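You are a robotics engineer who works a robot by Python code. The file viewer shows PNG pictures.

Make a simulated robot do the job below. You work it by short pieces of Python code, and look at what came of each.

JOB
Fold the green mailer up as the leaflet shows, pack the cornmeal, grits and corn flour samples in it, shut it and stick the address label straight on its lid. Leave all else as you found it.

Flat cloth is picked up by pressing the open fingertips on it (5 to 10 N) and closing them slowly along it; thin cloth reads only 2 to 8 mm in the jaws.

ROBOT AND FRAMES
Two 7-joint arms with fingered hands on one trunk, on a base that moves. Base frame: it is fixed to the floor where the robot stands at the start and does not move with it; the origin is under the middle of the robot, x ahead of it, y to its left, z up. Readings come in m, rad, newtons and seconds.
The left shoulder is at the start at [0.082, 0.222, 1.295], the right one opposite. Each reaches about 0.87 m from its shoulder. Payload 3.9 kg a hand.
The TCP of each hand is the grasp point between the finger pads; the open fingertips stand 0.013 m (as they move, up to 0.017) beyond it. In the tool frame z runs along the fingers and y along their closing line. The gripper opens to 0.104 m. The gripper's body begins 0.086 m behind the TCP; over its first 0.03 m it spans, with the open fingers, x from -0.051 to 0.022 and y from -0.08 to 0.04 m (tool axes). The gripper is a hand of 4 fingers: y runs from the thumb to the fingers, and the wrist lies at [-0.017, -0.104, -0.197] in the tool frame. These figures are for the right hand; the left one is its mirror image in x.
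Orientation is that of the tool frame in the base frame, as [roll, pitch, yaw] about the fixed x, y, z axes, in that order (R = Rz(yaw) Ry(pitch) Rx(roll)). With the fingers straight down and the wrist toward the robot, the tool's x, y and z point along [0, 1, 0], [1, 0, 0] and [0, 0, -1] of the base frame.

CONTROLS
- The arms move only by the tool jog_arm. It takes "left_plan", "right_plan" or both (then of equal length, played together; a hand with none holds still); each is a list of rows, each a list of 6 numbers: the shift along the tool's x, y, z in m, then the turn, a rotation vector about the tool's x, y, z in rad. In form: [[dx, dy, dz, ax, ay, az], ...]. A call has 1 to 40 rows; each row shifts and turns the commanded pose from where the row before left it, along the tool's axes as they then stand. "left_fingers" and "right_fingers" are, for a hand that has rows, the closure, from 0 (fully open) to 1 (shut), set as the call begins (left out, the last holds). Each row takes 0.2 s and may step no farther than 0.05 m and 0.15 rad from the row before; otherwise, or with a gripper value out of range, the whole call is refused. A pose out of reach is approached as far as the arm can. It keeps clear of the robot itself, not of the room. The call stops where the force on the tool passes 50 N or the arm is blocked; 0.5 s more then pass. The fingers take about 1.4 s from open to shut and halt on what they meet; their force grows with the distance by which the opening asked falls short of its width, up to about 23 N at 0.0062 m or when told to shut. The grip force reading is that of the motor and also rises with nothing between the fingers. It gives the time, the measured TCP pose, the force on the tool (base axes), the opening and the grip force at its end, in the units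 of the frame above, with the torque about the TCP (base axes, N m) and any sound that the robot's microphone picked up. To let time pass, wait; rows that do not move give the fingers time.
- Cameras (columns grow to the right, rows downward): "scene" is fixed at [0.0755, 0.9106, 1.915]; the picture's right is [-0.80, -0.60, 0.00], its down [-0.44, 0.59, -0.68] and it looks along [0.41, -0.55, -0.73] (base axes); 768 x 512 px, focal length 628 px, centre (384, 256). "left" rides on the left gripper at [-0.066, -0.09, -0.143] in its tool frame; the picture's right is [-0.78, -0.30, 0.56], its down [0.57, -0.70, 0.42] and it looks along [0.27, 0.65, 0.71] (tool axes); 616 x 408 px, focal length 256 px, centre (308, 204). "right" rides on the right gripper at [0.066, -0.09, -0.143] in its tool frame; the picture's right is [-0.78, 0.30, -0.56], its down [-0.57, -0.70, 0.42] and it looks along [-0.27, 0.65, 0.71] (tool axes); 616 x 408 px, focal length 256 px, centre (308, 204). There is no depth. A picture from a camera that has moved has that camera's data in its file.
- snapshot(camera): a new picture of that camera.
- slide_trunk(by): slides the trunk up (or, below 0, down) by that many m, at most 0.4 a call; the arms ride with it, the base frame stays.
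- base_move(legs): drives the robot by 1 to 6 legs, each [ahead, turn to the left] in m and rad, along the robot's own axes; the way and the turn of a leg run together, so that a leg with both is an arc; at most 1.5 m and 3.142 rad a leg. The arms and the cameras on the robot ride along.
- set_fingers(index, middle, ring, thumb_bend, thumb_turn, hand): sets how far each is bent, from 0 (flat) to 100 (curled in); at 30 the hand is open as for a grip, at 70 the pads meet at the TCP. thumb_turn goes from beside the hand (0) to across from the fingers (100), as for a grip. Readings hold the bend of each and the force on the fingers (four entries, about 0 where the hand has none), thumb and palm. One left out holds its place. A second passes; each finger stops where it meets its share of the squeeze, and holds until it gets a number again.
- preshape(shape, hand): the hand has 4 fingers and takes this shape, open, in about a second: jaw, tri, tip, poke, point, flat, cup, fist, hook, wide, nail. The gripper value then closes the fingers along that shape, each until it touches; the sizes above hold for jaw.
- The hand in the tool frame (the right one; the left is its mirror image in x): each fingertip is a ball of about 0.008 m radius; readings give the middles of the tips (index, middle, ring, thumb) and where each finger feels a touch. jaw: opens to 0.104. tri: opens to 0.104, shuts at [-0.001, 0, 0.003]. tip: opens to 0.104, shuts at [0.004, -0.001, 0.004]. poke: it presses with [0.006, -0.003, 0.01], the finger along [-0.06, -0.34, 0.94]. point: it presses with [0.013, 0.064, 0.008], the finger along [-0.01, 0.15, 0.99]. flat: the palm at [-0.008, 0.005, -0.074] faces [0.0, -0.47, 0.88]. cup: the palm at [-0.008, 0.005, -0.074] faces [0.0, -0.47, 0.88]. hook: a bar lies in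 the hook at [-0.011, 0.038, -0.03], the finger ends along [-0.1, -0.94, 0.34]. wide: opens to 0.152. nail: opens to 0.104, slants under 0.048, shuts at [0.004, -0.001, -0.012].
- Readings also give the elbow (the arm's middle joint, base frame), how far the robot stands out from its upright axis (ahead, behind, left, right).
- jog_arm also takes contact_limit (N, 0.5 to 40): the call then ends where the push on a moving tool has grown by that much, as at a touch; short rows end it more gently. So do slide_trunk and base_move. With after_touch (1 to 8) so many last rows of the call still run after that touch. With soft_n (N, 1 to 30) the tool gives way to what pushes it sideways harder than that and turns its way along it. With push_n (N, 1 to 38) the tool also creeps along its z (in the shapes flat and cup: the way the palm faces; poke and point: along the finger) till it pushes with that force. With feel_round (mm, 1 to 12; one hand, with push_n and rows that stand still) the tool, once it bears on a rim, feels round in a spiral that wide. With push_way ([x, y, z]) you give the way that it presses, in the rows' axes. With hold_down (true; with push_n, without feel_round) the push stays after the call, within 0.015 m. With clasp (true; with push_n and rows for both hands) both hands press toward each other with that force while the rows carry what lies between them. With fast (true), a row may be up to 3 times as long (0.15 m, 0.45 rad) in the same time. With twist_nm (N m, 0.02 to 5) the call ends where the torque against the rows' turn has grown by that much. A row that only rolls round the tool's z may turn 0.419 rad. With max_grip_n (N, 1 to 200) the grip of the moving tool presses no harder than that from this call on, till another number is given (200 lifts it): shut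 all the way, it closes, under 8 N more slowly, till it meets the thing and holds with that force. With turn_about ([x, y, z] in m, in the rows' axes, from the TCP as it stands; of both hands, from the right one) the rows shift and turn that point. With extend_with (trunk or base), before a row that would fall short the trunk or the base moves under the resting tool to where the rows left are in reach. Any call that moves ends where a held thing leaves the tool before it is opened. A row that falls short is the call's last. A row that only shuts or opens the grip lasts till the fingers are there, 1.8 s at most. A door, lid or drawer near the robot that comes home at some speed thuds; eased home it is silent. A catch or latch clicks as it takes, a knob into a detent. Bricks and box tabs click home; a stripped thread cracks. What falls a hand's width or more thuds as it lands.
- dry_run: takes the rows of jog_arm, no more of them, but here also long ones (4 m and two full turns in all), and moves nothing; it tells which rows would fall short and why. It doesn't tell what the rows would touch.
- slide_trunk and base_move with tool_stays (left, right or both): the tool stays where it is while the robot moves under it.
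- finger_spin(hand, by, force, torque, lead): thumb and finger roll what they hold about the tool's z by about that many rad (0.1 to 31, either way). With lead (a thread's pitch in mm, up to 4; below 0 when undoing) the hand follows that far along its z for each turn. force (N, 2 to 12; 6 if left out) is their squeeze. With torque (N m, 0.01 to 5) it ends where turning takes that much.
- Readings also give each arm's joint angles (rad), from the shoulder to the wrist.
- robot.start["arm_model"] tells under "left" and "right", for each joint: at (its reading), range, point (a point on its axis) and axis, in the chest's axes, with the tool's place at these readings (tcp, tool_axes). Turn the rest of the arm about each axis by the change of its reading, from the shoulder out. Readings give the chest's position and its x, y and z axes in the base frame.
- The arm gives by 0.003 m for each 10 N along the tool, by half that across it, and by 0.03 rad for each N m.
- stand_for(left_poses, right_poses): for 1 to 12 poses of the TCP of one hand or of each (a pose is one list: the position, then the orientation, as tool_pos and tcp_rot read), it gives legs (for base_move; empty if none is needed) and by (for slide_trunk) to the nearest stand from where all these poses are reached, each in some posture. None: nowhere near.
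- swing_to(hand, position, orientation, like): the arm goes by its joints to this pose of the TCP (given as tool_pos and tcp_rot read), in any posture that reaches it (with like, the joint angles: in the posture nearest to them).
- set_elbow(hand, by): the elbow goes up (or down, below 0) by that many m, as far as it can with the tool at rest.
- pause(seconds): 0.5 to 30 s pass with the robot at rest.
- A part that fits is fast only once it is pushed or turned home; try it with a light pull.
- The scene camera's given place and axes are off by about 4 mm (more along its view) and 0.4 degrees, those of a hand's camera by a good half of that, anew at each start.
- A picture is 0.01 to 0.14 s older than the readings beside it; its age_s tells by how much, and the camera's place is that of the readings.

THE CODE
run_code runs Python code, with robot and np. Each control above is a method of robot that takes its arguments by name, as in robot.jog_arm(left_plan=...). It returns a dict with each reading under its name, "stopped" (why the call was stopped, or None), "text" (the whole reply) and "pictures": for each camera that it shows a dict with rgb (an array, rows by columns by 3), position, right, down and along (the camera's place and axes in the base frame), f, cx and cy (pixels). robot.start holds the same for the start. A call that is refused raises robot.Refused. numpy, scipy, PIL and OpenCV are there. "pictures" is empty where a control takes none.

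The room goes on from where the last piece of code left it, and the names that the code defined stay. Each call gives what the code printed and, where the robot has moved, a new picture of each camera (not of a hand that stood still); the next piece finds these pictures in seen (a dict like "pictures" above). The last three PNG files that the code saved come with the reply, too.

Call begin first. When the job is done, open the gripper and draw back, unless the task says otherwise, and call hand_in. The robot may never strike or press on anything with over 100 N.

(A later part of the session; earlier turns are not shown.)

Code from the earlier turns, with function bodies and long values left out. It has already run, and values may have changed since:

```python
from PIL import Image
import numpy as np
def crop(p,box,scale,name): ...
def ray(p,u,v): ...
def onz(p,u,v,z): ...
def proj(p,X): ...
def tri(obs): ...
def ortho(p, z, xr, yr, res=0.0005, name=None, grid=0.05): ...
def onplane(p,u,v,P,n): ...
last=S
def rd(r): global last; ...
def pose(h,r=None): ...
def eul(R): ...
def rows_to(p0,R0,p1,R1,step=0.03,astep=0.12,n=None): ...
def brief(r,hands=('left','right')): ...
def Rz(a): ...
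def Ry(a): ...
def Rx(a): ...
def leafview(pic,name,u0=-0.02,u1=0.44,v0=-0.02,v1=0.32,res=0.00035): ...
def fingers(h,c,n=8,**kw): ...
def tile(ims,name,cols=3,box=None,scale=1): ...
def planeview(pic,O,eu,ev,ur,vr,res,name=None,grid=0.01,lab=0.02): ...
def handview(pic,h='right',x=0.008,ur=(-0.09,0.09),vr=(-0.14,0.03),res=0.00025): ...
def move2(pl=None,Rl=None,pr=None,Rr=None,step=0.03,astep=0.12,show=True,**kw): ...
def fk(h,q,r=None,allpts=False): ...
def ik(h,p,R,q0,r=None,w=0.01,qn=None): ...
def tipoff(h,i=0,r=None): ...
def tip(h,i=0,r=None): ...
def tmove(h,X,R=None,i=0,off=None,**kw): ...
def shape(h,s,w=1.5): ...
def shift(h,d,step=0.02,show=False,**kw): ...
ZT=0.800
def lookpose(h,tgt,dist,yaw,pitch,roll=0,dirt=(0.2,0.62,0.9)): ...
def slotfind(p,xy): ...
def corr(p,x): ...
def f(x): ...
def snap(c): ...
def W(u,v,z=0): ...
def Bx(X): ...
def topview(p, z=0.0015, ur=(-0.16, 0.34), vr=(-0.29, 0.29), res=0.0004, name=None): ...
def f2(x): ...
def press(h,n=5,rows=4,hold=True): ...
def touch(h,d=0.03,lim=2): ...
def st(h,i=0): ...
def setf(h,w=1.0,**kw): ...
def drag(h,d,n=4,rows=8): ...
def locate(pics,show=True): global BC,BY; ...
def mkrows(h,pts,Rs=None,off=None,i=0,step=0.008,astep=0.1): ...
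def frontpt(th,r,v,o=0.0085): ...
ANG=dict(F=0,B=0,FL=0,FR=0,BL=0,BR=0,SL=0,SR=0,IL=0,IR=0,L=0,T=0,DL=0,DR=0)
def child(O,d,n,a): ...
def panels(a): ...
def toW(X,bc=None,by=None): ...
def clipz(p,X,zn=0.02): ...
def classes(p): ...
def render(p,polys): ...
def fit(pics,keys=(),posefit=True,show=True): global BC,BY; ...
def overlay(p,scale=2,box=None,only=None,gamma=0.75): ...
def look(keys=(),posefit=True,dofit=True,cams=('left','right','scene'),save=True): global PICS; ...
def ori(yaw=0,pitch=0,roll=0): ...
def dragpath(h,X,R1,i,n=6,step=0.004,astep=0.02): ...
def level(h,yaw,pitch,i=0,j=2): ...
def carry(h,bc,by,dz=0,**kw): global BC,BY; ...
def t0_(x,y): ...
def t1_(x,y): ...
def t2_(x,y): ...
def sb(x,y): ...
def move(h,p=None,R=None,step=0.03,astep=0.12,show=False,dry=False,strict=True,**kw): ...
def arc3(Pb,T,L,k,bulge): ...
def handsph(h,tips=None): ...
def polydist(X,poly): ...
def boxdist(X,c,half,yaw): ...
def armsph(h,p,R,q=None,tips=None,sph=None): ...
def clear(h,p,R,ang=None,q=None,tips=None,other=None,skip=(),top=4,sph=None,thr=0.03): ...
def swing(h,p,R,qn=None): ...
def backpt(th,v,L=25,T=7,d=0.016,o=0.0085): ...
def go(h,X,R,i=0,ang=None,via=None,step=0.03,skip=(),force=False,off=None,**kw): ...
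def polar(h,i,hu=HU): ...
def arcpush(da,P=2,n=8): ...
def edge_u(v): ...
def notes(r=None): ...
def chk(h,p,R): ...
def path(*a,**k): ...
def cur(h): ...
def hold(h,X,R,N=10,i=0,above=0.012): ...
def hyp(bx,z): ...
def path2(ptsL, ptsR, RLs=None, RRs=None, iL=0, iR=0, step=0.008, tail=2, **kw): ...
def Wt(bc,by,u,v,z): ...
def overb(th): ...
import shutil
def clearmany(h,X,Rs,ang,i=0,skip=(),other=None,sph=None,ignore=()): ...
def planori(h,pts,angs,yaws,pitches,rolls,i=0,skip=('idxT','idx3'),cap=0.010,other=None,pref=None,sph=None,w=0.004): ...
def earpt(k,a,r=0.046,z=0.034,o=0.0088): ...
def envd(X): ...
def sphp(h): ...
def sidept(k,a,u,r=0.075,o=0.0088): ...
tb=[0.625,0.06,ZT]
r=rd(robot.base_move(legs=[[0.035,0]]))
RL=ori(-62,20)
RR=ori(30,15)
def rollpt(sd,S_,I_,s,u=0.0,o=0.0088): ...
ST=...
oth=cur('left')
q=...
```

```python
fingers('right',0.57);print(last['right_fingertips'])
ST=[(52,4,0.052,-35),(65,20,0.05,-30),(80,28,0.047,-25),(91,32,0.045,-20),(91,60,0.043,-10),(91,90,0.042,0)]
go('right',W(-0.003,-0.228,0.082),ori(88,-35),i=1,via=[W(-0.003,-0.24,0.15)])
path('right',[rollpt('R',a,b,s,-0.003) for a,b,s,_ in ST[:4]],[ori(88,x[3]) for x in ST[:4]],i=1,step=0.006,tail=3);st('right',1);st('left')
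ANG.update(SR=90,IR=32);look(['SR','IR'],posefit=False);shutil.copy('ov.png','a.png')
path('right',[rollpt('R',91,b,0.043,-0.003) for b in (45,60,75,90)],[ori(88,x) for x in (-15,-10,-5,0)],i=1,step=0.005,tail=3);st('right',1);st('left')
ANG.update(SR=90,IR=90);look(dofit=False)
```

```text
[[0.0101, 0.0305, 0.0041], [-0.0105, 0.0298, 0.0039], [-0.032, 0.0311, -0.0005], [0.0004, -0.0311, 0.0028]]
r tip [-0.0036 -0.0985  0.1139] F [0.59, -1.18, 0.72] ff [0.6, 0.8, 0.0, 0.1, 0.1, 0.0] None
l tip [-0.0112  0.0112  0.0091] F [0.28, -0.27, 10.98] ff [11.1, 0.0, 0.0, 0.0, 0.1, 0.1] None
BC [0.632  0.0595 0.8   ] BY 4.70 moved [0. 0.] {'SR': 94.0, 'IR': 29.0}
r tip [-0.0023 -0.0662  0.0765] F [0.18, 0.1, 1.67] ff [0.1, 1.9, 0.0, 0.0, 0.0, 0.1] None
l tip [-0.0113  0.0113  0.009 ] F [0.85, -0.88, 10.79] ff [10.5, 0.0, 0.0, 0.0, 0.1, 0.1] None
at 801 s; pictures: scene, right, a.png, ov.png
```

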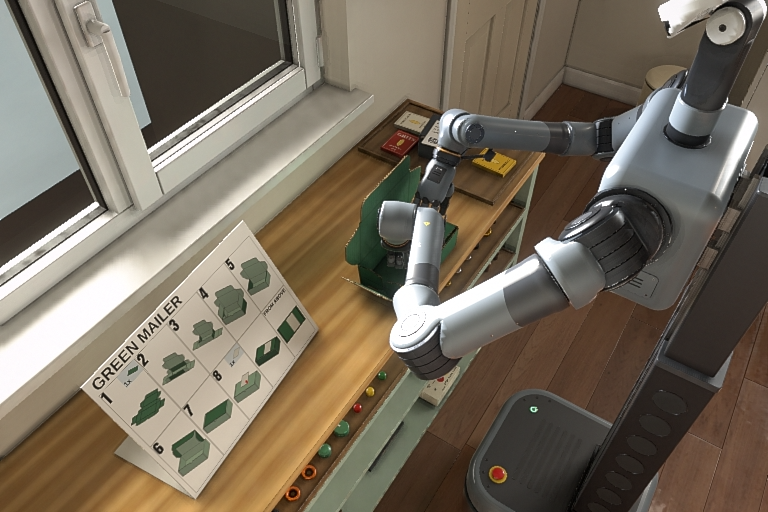

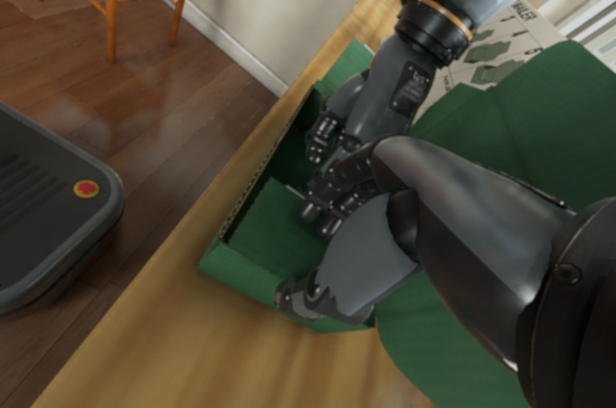

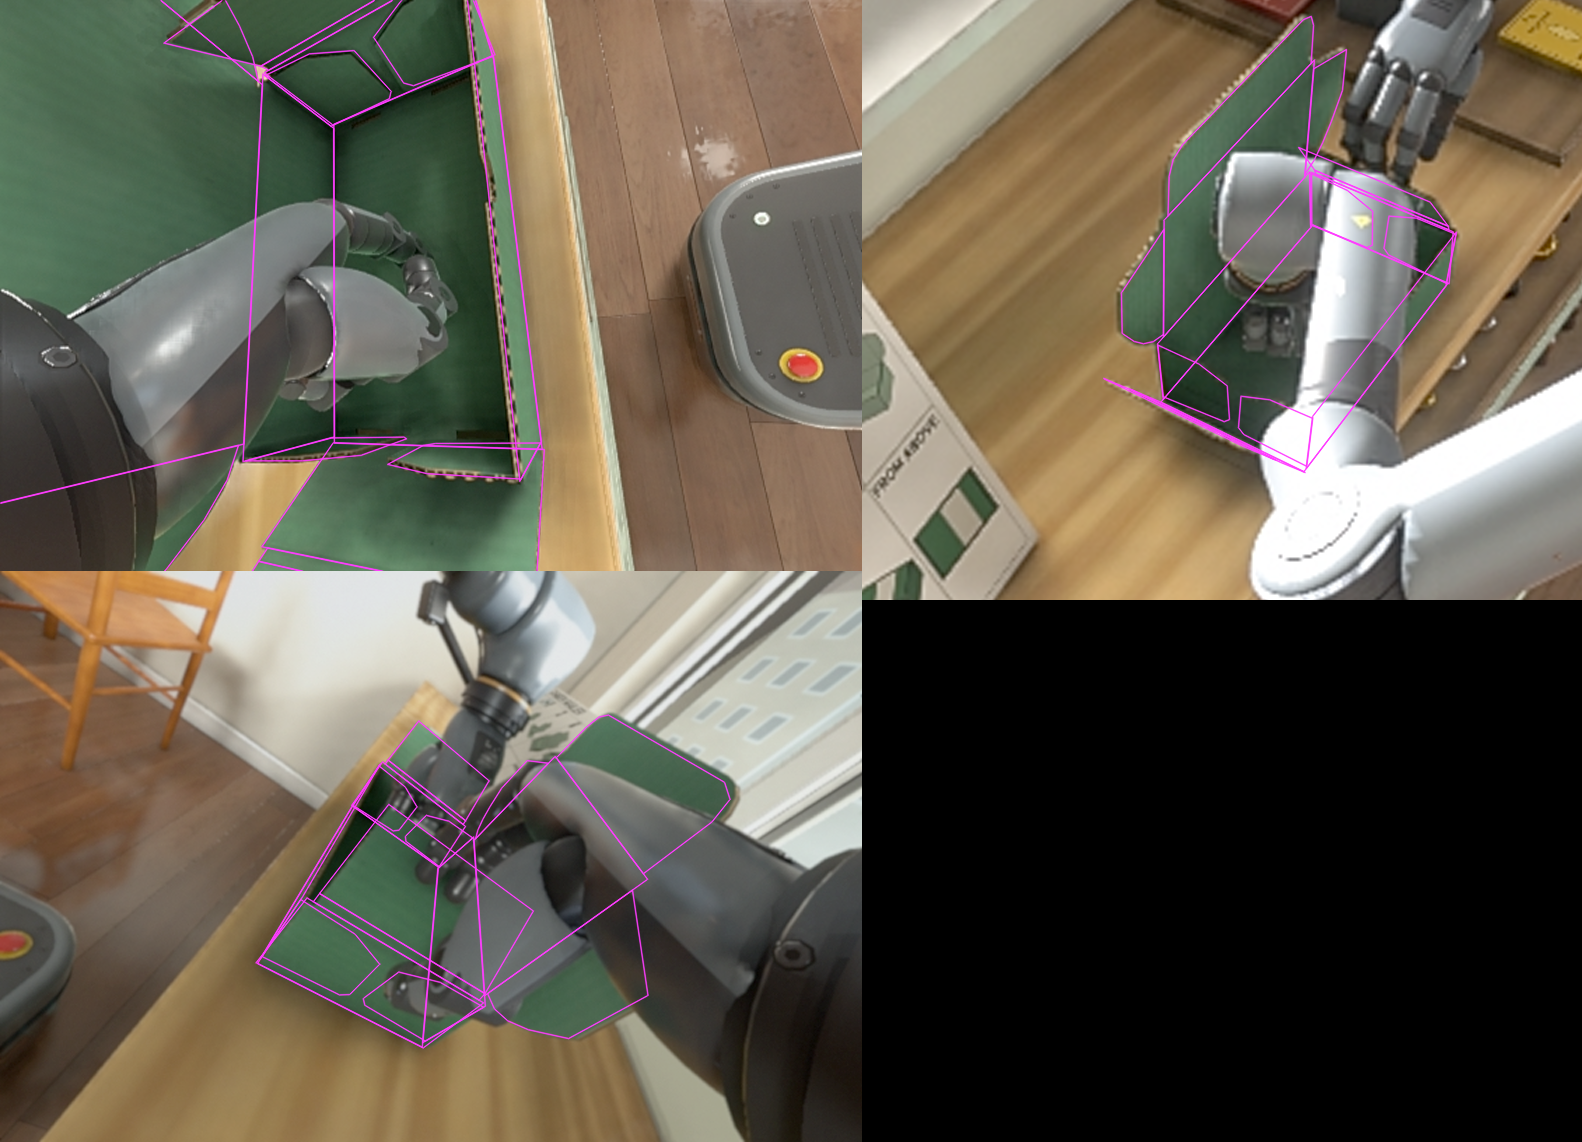

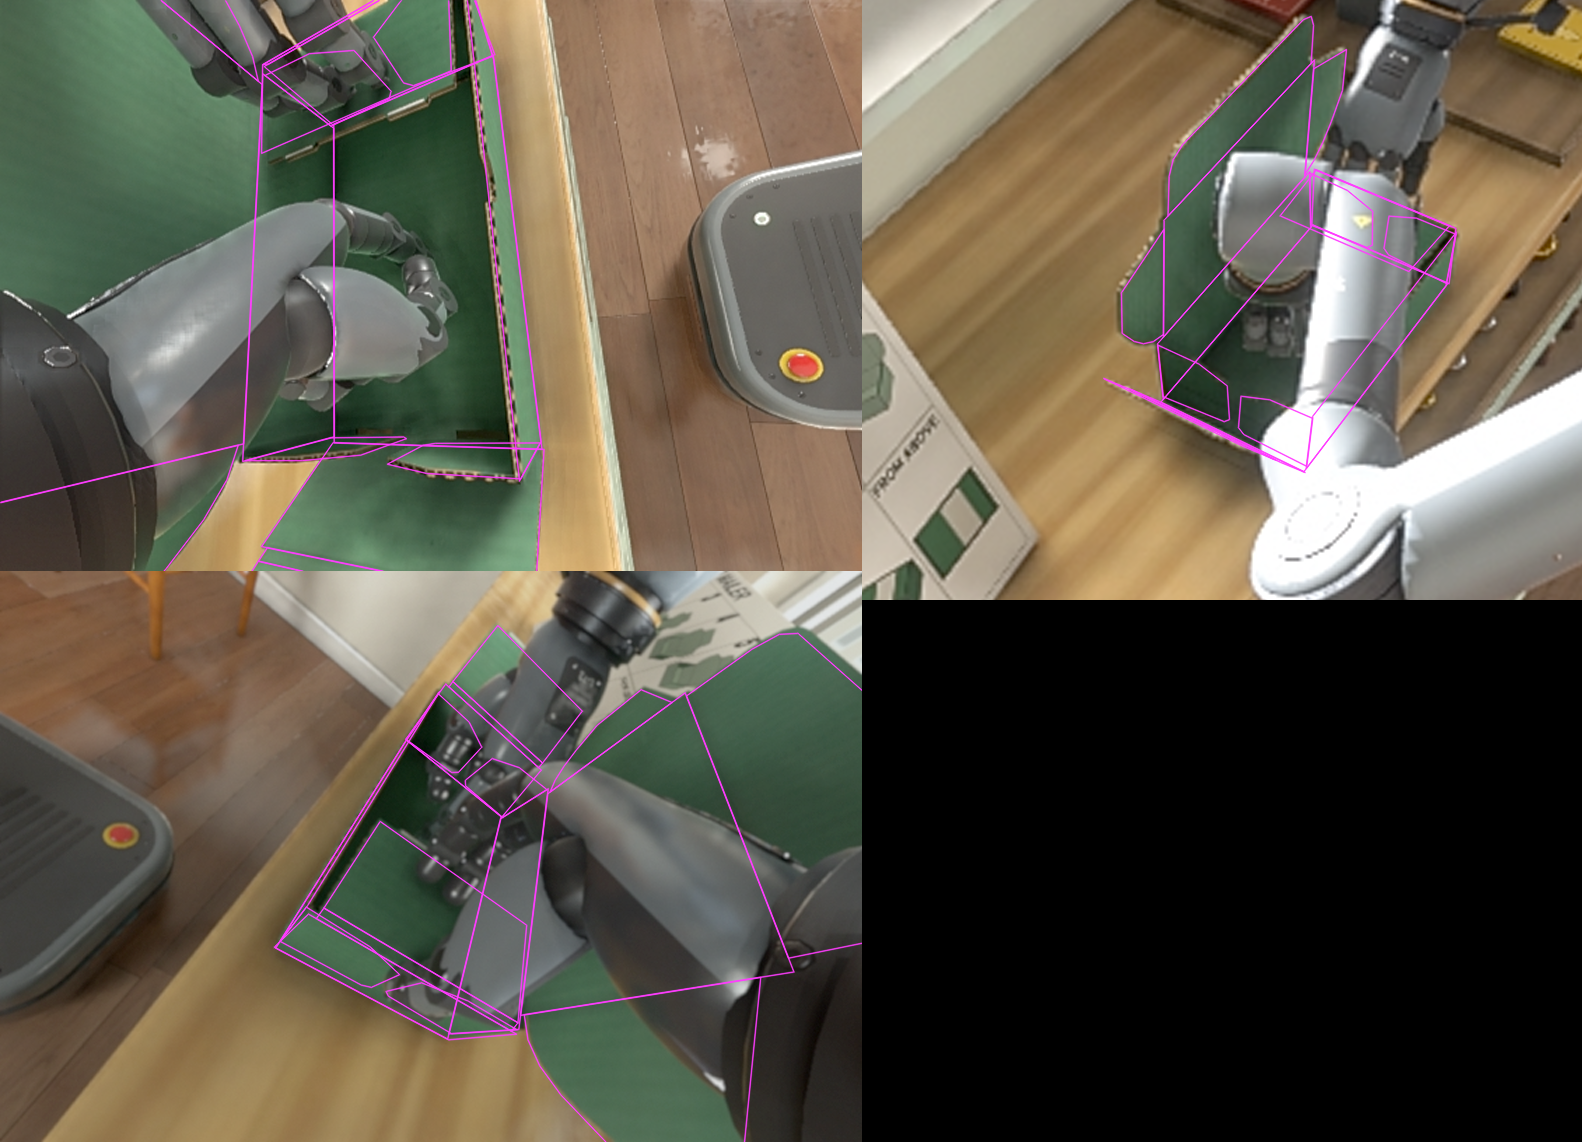

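```python
path('right',[rollpt('R',91,b,0.042,-0.001) for b in (102,114,126,136)],ori(90,0),i=1,step=0.004,tail=3);st('right',1);st('right',3);st('left')
ANG.update(SR=88,IR=138);look(dofit=False);shutil.copy('ov.png','a.png')
def tcpto(h,X,c,n=8,**kw):
    p,R=pose(h);d=R.T@(np.array(X)-p)
    rd(robot.jog_arm(**{h+'_plan':[list(d/n)+[0,0,0]]*n+[[0]*6]*3,h+'_fingers':c},**kw));notes()
print(Bx(pose('right')[0]))
tcpto('right',W(-0.012,-0.107,0.041),0.72,n=2);st('right',1);st('right',3)
tcpto('right',W(-0.012,-0.111,0.036),0.82,n=2);st('right',1);st('right',3);st('left')
ANG.update(SR=90,IR=168);look(dofit=False)
```

```text
r tip [-0.0017 -0.0736  0.0427] F [0.21, 1.18, 2.16] ff [0.4, 1.6, 0.0, 0.0, 0.0, 0.0] None
r tip [-0.0131 -0.135   0.044 ] F [0.21, 1.18, 2.16] ff [0.4, 1.6, 0.0, 0.0, 0.0, 0.0] None
l tip [-0.0108  0.0107  0.0104] F [0.74, -0.67, 10.84] ff [10.3, 0.0, 0.0, 0.0, 0.0, 0.0] None
[-0.01255732 -0.10392052  0.0468    ]
r tip [-0.0002 -0.0793  0.0357] F [-0.35, 2.47, 1.18] ff [1.7, 0.9, 0.1, 0.0, 0.0, 0.0] None
r tip [-0.0123 -0.1256  0.0375] F [-0.35, 2.47, 1.18] ff [1.7, 0.9, 0.1, 0.0, 0.0, 0.0] None
   >> stopped in row 3 (right hand): the held thing left the tool; the commanded pose is now the measured one
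r tip [-0.0005 -0.0847  0.031 ] F [0.3, 2.5, 0.3] ff [1.6, 0.9, 0.0, 0.0, 0.7, 0.1] stopped in row 3 (right hand): the held thing left the tool; the commanded pose is now the measured one
r tip [-0.0132 -0.1253  0.0352] F [0.3, 2.5, 0.3] ff [1.6, 0.9, 0.0, 0.0, 0.7, 0.1] stopped in row 3 (right hand): the held thing left the tool; the commanded pose is now the measured one
l tip [-0.0112  0.0111  0.0096] F [0.4, -1.2, 10.3] ff [11.3, 0.0, 0.0, 0.0, 0.0, 0.0] stopped in row 3 (right hand): the held thing left the tool; the commanded pose is now the measured one
at 807 s; pictures: scene, right, left, a.png, ov.png
```

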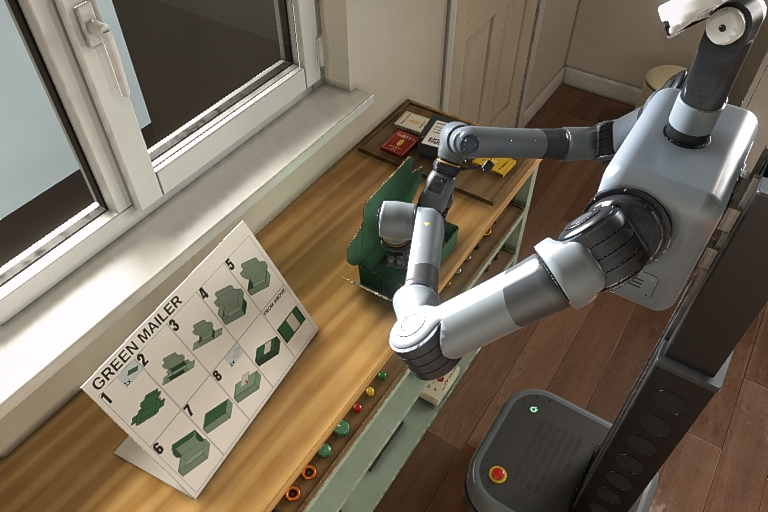

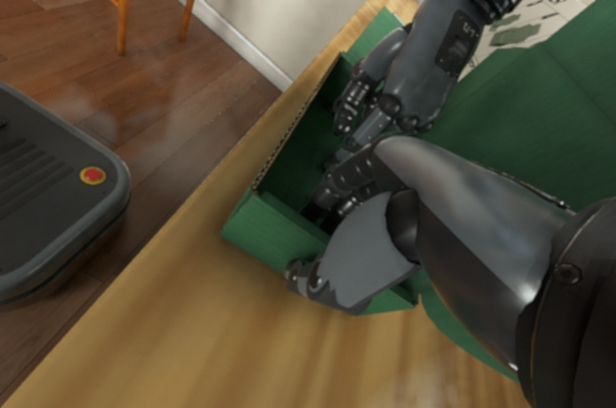

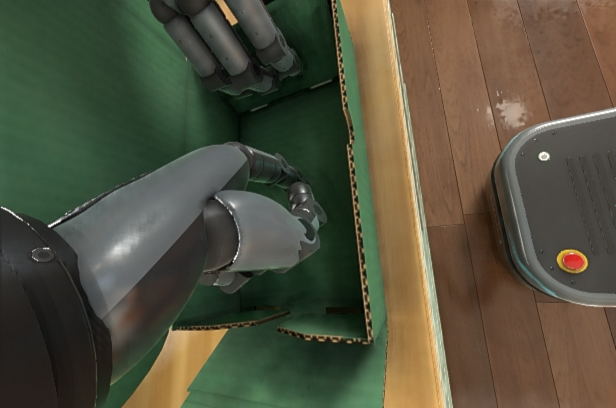

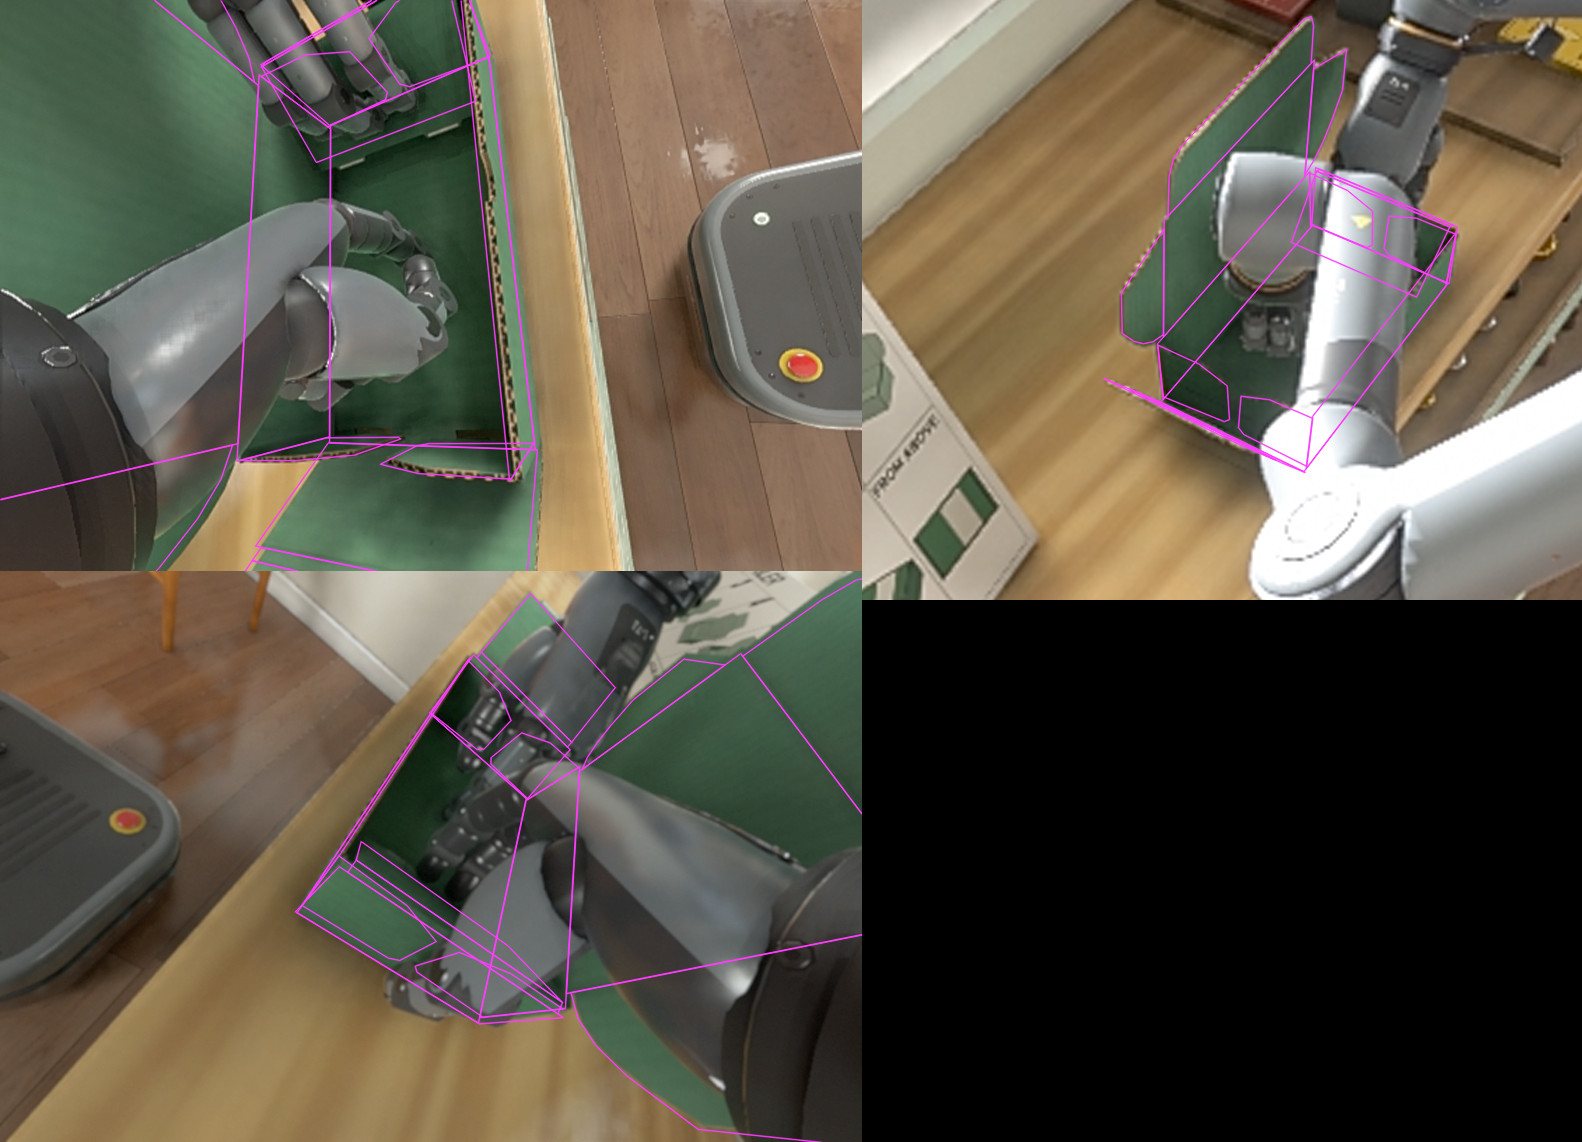

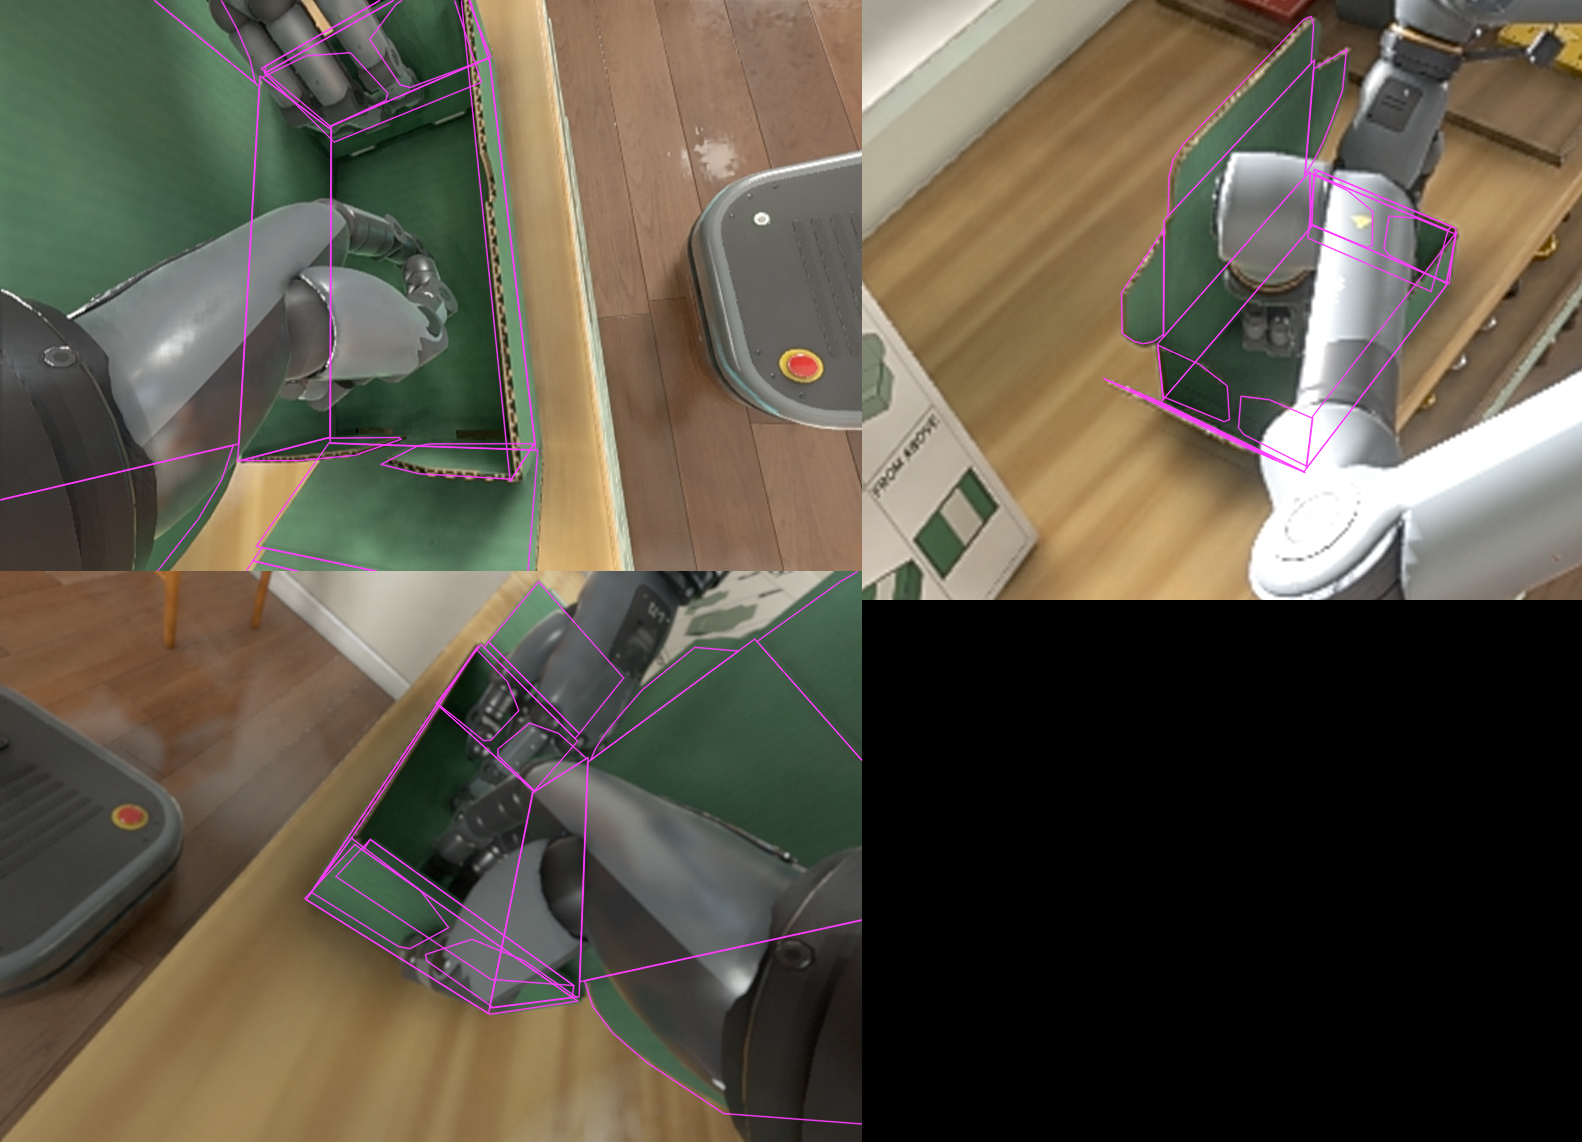

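```python
import inspect
tcpto('right',W(-0.012,-0.112,0.033),0.92,n=6)
st('right',1);st('right',3);print(last['right_finger_gap'],last['right_finger_force'])
look(dofit=False)
```

```text
r tip [-0.0007 -0.0914  0.0319] F [-1.27, 3.08, 2.46] ff [10.5, 6.3, 1.5, 0.0, 15.5, 0.1] None
r tip [-0.011  -0.1232  0.0349] F [-1.27, 3.08, 2.46] ff [10.5, 6.3, 1.5, 0.0, 15.5, 0.1] None
0.0211 23.5
at 809 s; pictures: scene, right, ov.png
```

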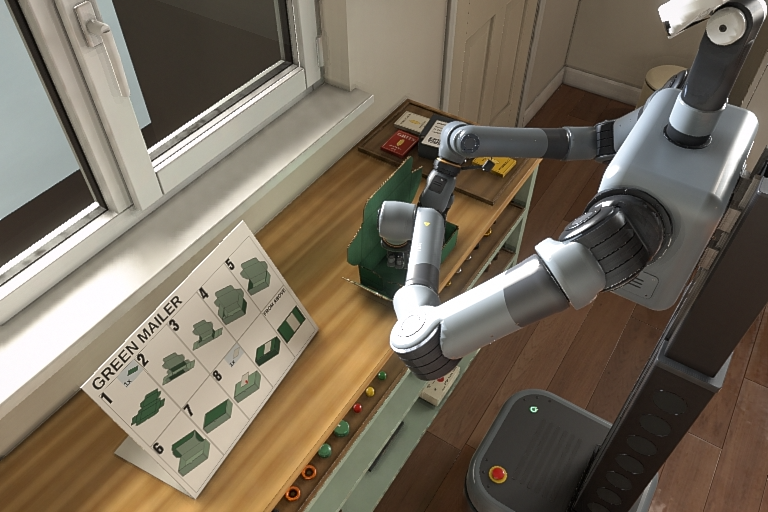

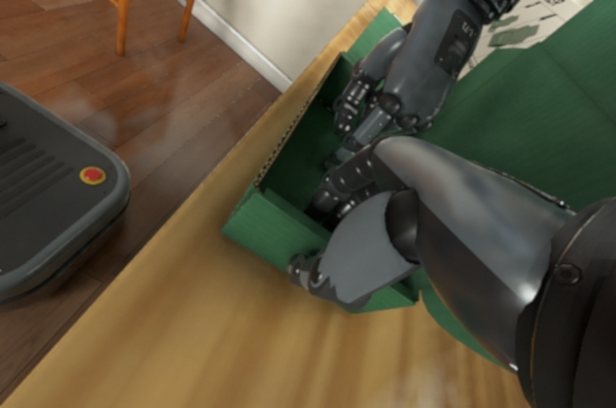

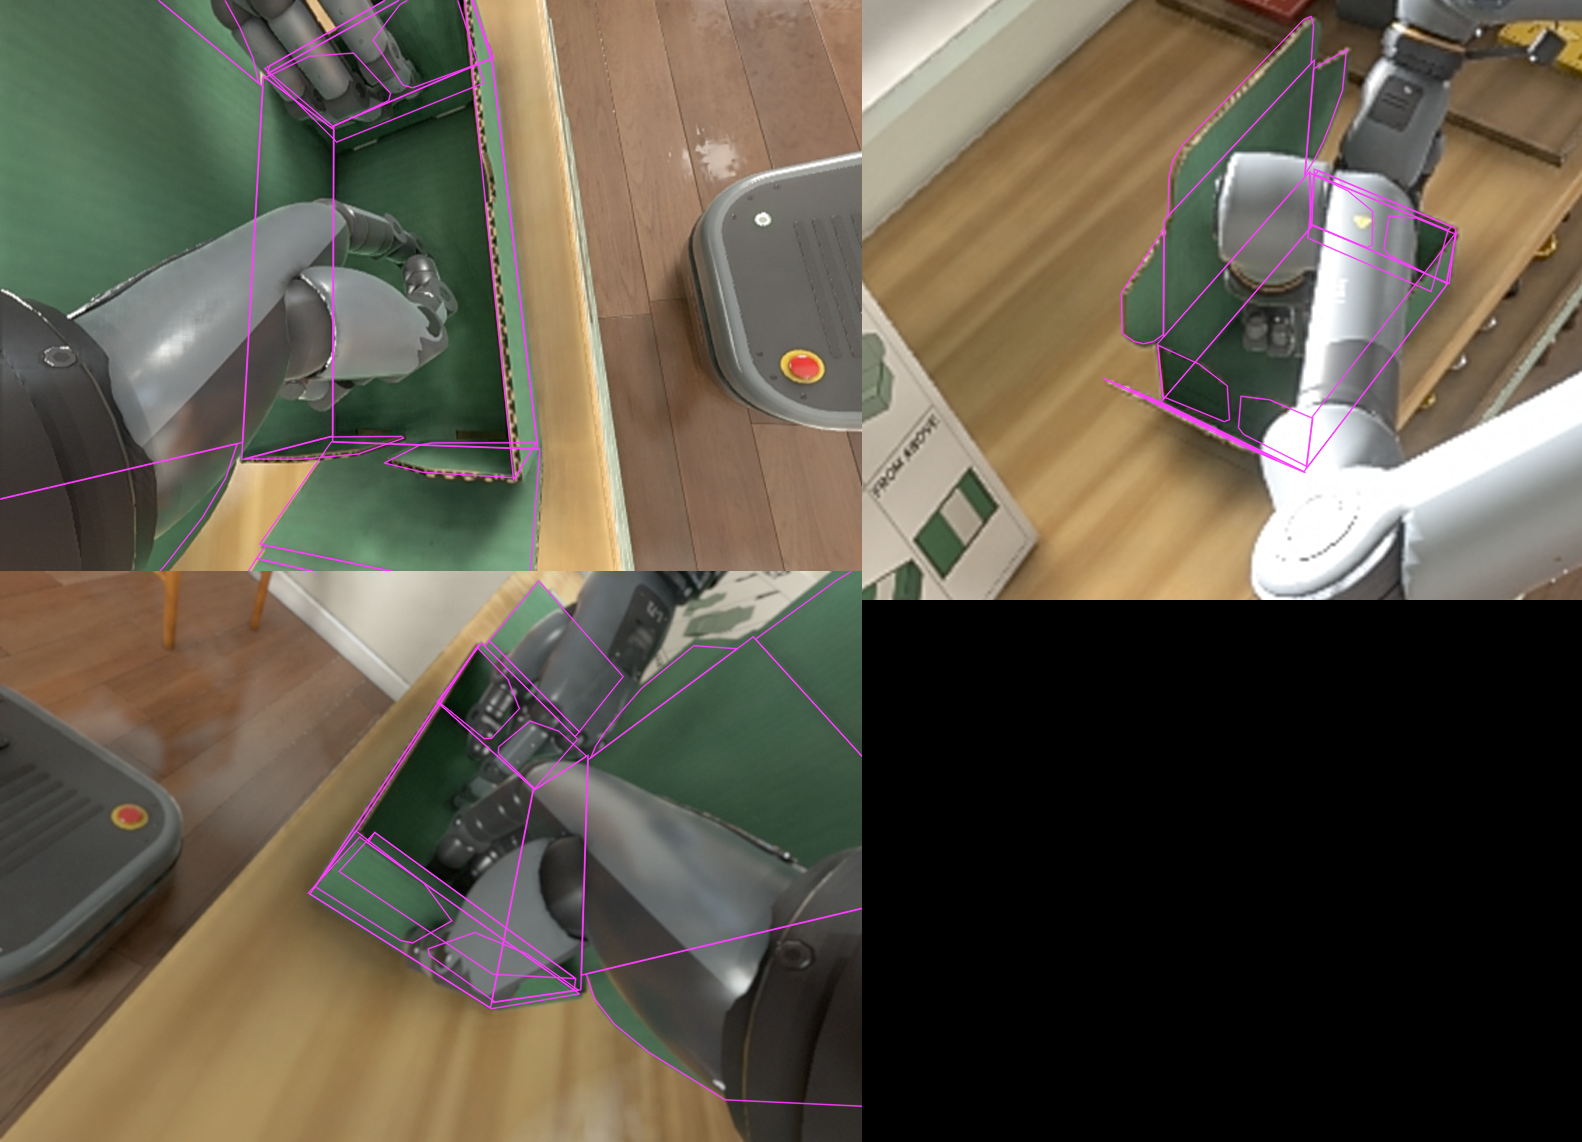

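```python
im=Image.fromarray(PICS['left']['rgb']).crop((170,0,380,150)).resize((1470,1050),Image.BICUBIC)
a=np.array(im).astype(float);a=255*(a/255)**0.6;Image.fromarray(a.astype(np.uint8)).save('c.png')
print(last['right_fingertips'],last['right_touch'],last['right_bend'])
for i in range(4): print(np.round(Bx(tip('right',i)),4))
p,R=pose('right')
for t in last['right_touch']:
    if isinstance(t,(list,tuple)): print('touch',np.round(Bx(p+R@np.array(t)),4))
```

```text
[[0.0092, 0.02, 0.0037], [-0.0106, 0.0196, 0.0042], [-0.0314, 0.0194, 0.0004], [-0.0005, -0.0123, 0.0011]] [[0.0079, 0.0146, 0.0053], [-0.0112, 0.0149, 0.0061], [-0.0311, 0.0138, 0.0015], [0.0, -0.0069, 0.0002]] [61.0, 60.0, 61.0, 63.0, 100.0]
[-0.0205 -0.0909  0.0323]
[-0.0007 -0.0914  0.0319]
[ 0.02   -0.0916  0.0358]
[-0.011  -0.1232  0.0349]
touch [-0.0193 -0.0963  0.0307]
touch [-0.0001 -0.0961  0.03  ]
touch [ 0.0197 -0.0972  0.0347]
touch [-0.0115 -0.1178  0.0358]
at 809 s; pictures: c.png
```

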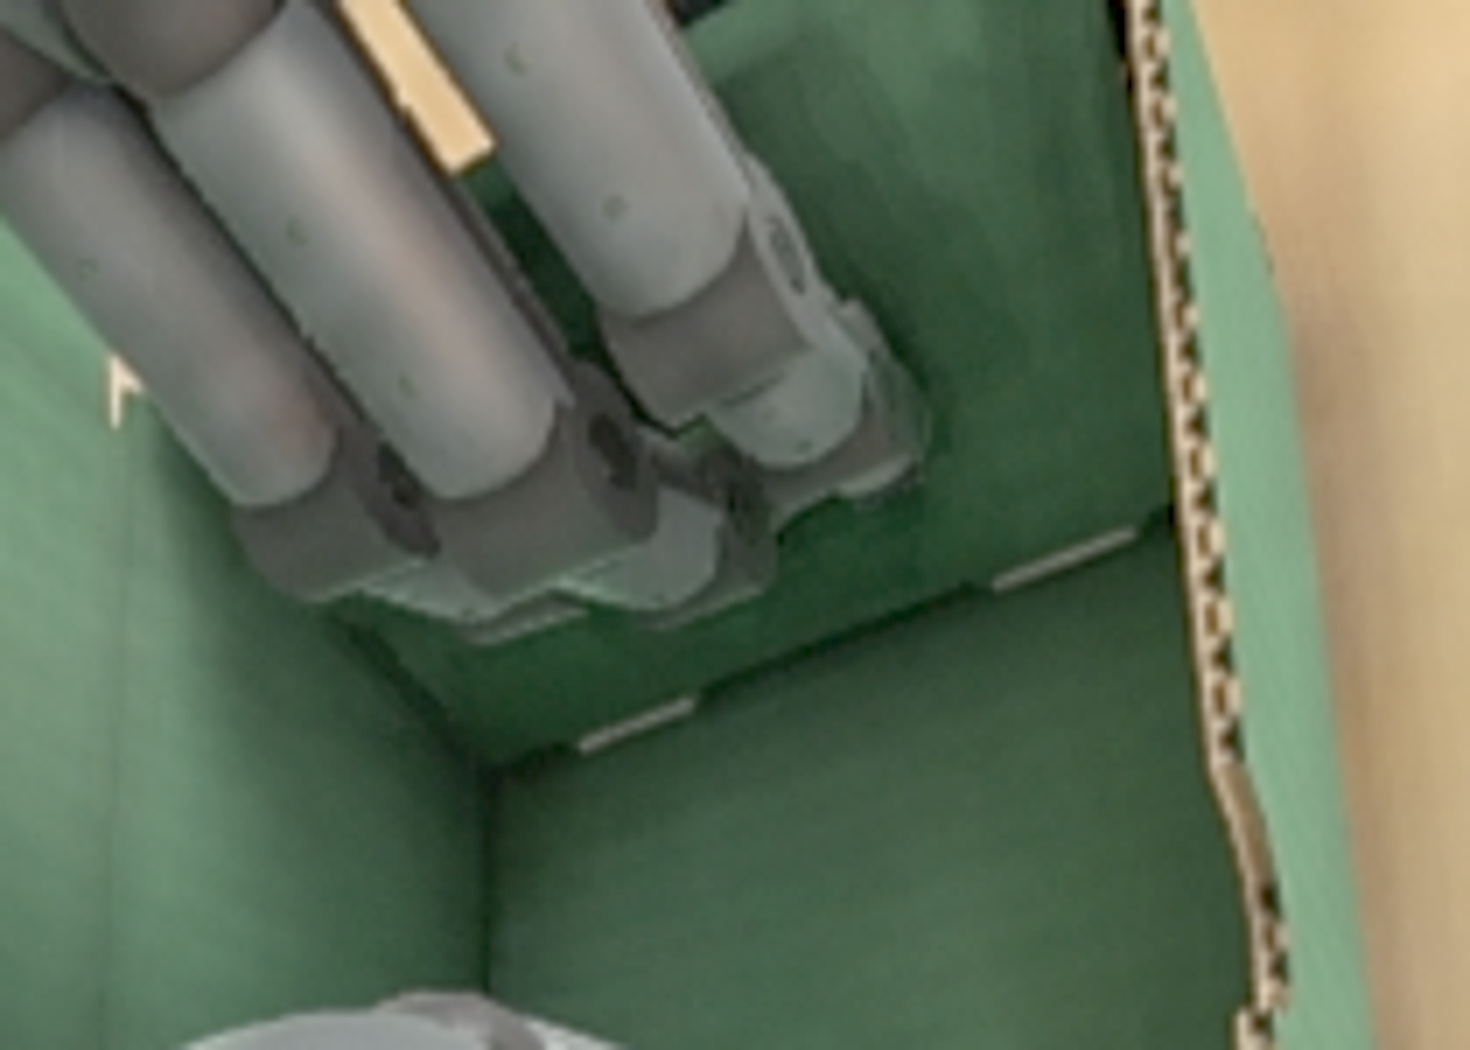

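```python
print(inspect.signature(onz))
P=PICS['left']
for px in ((580/7+170,748/7),(695/7+170,703/7),(995/7+170,588/7),(1135/7+170,533/7),(490/7+170,765/7)):
    print([np.round(Bx(onz(P,px,z)),4) for z in (0.802,0.805,0.808)])
```

```text
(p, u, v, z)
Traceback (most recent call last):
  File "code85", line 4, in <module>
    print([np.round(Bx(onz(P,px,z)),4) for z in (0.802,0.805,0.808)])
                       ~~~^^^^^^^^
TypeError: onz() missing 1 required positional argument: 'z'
at 809 s; pictures: none, as the robot has not moved
```

```python
for px in ((580/7+170,748/7),(695/7+170,703/7),(995/7+170,588/7),(1135/7+170,533/7),(490/7+170,765/7)):
    print([np.round(Bx(onz(P,px[0],px[1],z)),4) for z in (0.802,0.805,0.808)])
print(Bx(P['position']))
```

```text
[array([ 0.0437, -0.0868,  0.002 ]), array([ 0.0414, -0.0843,  0.005 ]), array([ 0.0391, -0.0817,  0.008 ])]
[array([ 0.0232, -0.087 ,  0.002 ]), array([ 0.0212, -0.0845,  0.005 ]), array([ 0.0193, -0.0819,  0.008 ])]
[array([-0.0246, -0.0872,  0.002 ]), array([-0.0258, -0.0846,  0.005 ]), array([-0.027 , -0.0821,  0.008 ])]
[array([-0.0445, -0.0874,  0.002 ]), array([-0.0454, -0.0849,  0.005 ]), array([-0.0463, -0.0823,  0.008 ])]
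[array([ 0.0607, -0.0897,  0.002 ]), array([ 0.0581, -0.0872,  0.005 ]), array([ 0.0556, -0.0846,  0.008 ])]
[-0.10269165  0.07556092  0.19426543]
at 809 s; pictures: none, as the robot has not moved
```

```python
tcpto('right',W(-0.012,-0.108,0.033),0.80,n=4)
st('right',1);st('right',3);print(last['right_finger_gap'],last['right_finger_force'])
tcpto('right',W(-0.010,-0.105,0.018),0.76,n=8)
st('right',1);st('right',3);print(last['right_finger_gap'],last['right_finger_force'])
tcpto('right',W(-0.010,-0.108,0.018),1.0,n=8)
st('right',1);st('right',3);print(last['right_finger_gap'],last['right_finger_force'])
def zl(box=(170,0,380,150),cam='left',k=6,g=0.6,name='c.png'):
    P=snap(cam);PICS[cam]=P
    im=Image.fromarray(P['rgb']).crop(box);im=im.resize((im.width*k,im.height*k),Image.BICUBIC)
    a=np.array(im).astype(float);a=255*(a/255)**g;Image.fromarray(a.astype(np.uint8)).save(name)
zl()
```

```text
r tip [-0.0001 -0.0894  0.031 ] F [-0.86, 0.91, 4.45] ff [3.0, 1.9, 1.4, 0.1, 4.0, 0.0] None
r tip [-0.0103 -0.1223  0.0335] F [-0.86, 0.91, 4.45] ff [3.0, 1.9, 1.4, 0.1, 4.0, 0.0] None
0.0211 4.2
r tip [-0.001  -0.0836  0.0156] F [-0.86, 0.38, 7.03] ff [4.7, 2.1, 1.2, 0.1, 6.5, 0.0] None
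r tip [-0.012  -0.123   0.0166] F [-0.86, 0.38, 7.03] ff [4.7, 2.1, 1.2, 0.1, 6.5, 0.0] None
0.0276 10.0
r tip [ 0.0001 -0.0933  0.0139] F [-5.13, -3.59, 7.82] ff [8.8, 3.5, 2.7, 0.0, 17.5, 0.0] None
r tip [-0.0117 -0.1232  0.0157] F [-5.13, -3.59, 7.82] ff [8.8, 3.5, 2.7, 0.0, 17.5, 0.0] None
0.0212 23.5
at 817 s; pictures: scene, right, left, c.png
```

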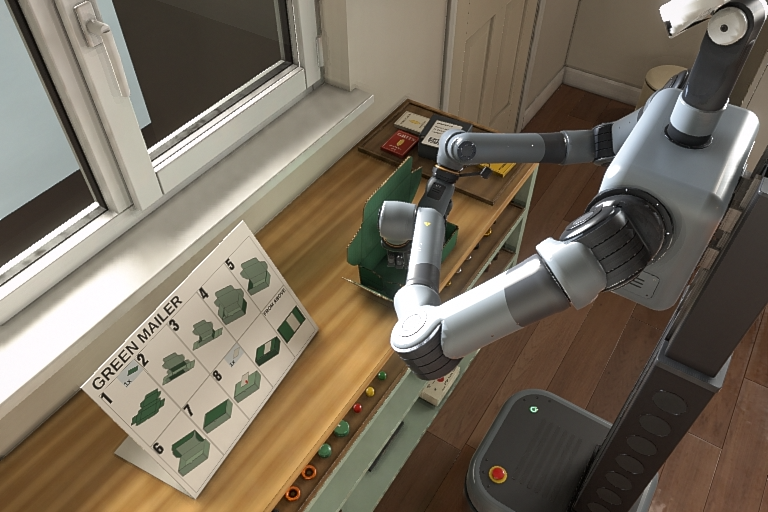

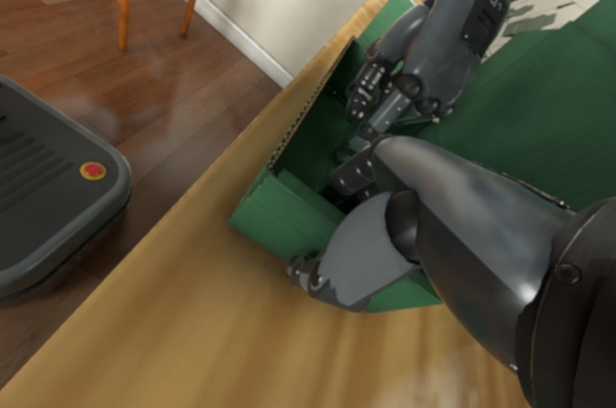

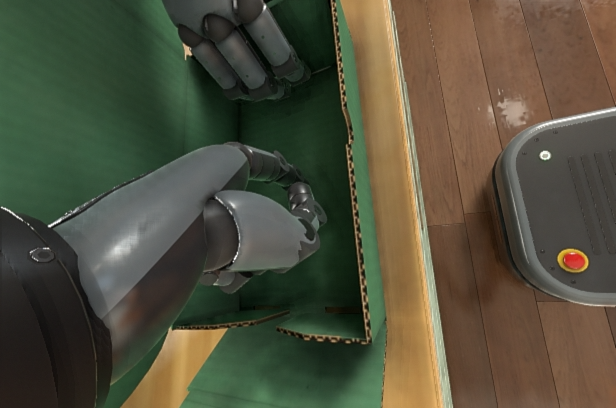

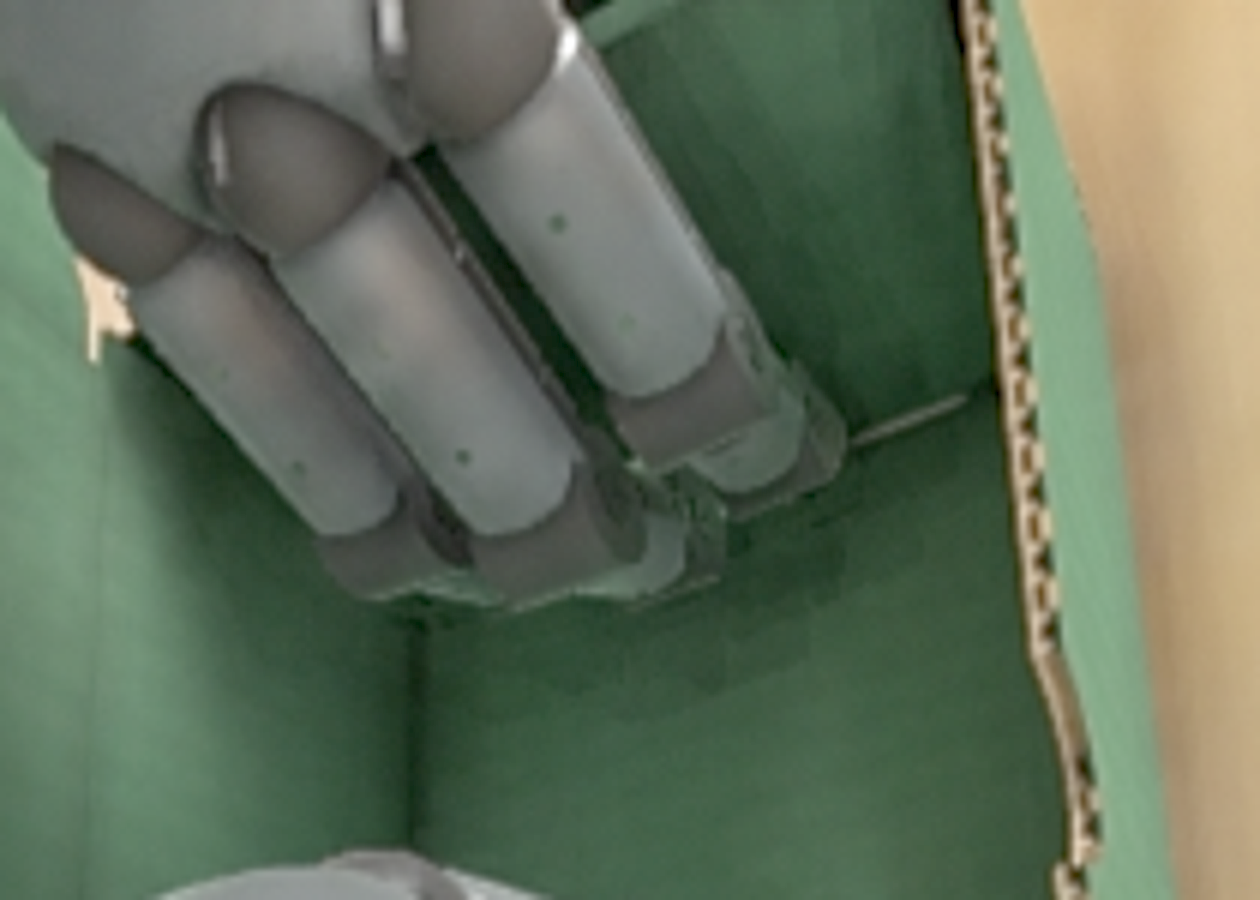

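```python
def tch(h):
    p,R=pose(h)
    for i,t in enumerate(last[h+'_touch']):
        if isinstance(t,(list,tuple)): print(' touch',i,np.round(Bx(p+R@np.array(t)),4),'tip',np.round(Bx(tip(h,i)),4),last[h+'_finger forces'][i if i<3 else 4])
P=PICS['left']
for px in ((850/6+170,443/6),(965/6+170,398/6),(420/6+170,630/6)):
    print([np.round(Bx(onz(P,px[0],px[1],z)),4) for z in (0.802,0.805)])
rd(robot.pause(seconds=2));notes();tch('right');tch('left');st('right');st('left');print(last['right_finger_gap'],last['right_bend'],last['right_wrist_torque'])
look(dofit=False)
```

```text
[array([-0.0246, -0.0948,  0.002 ]), array([-0.0258, -0.0921,  0.005 ])]
[array([-0.0437, -0.0946,  0.002 ]), array([-0.0446, -0.092 ,  0.005 ])]
[array([ 0.0602, -0.0916,  0.002 ]), array([ 0.0577, -0.089 ,  0.005 ])]
 touch 0 [-0.0191 -0.0992  0.0129] tip [-0.0194 -0.0925  0.0124] 8.0
 touch 1 [-0.0001 -0.0994  0.0133] tip [-0.0002 -0.0922  0.0146] 2.9
 touch 2 [ 0.0196 -0.0995  0.0155] tip [ 0.0197 -0.0936  0.0153] 2.1
 touch 3 [-0.011  -0.1156  0.0148] tip [-0.0111 -0.121   0.0148] 16.9
 touch 0 [-0.0095  0.0065  0.0027] tip [-0.0106  0.0111  0.0104] 10.5
r tip [-0.0194 -0.0925  0.0124] F [-5.41, -4.48, 7.29] ff [8.0, 2.9, 2.1, 0.0, 16.9, 0.0] None
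l tip [-0.0106  0.0111  0.0104] F [2.07, 0.14, 10.35] ff [10.5, 0.0, 0.0, 0.0, 0.1, 0.1] None
0.02 [66.0, 65.0, 64.0, 64.0, 100.0] [0.02, 0.0, 0.06]
at 820 s; pictures: scene, ov.png
```

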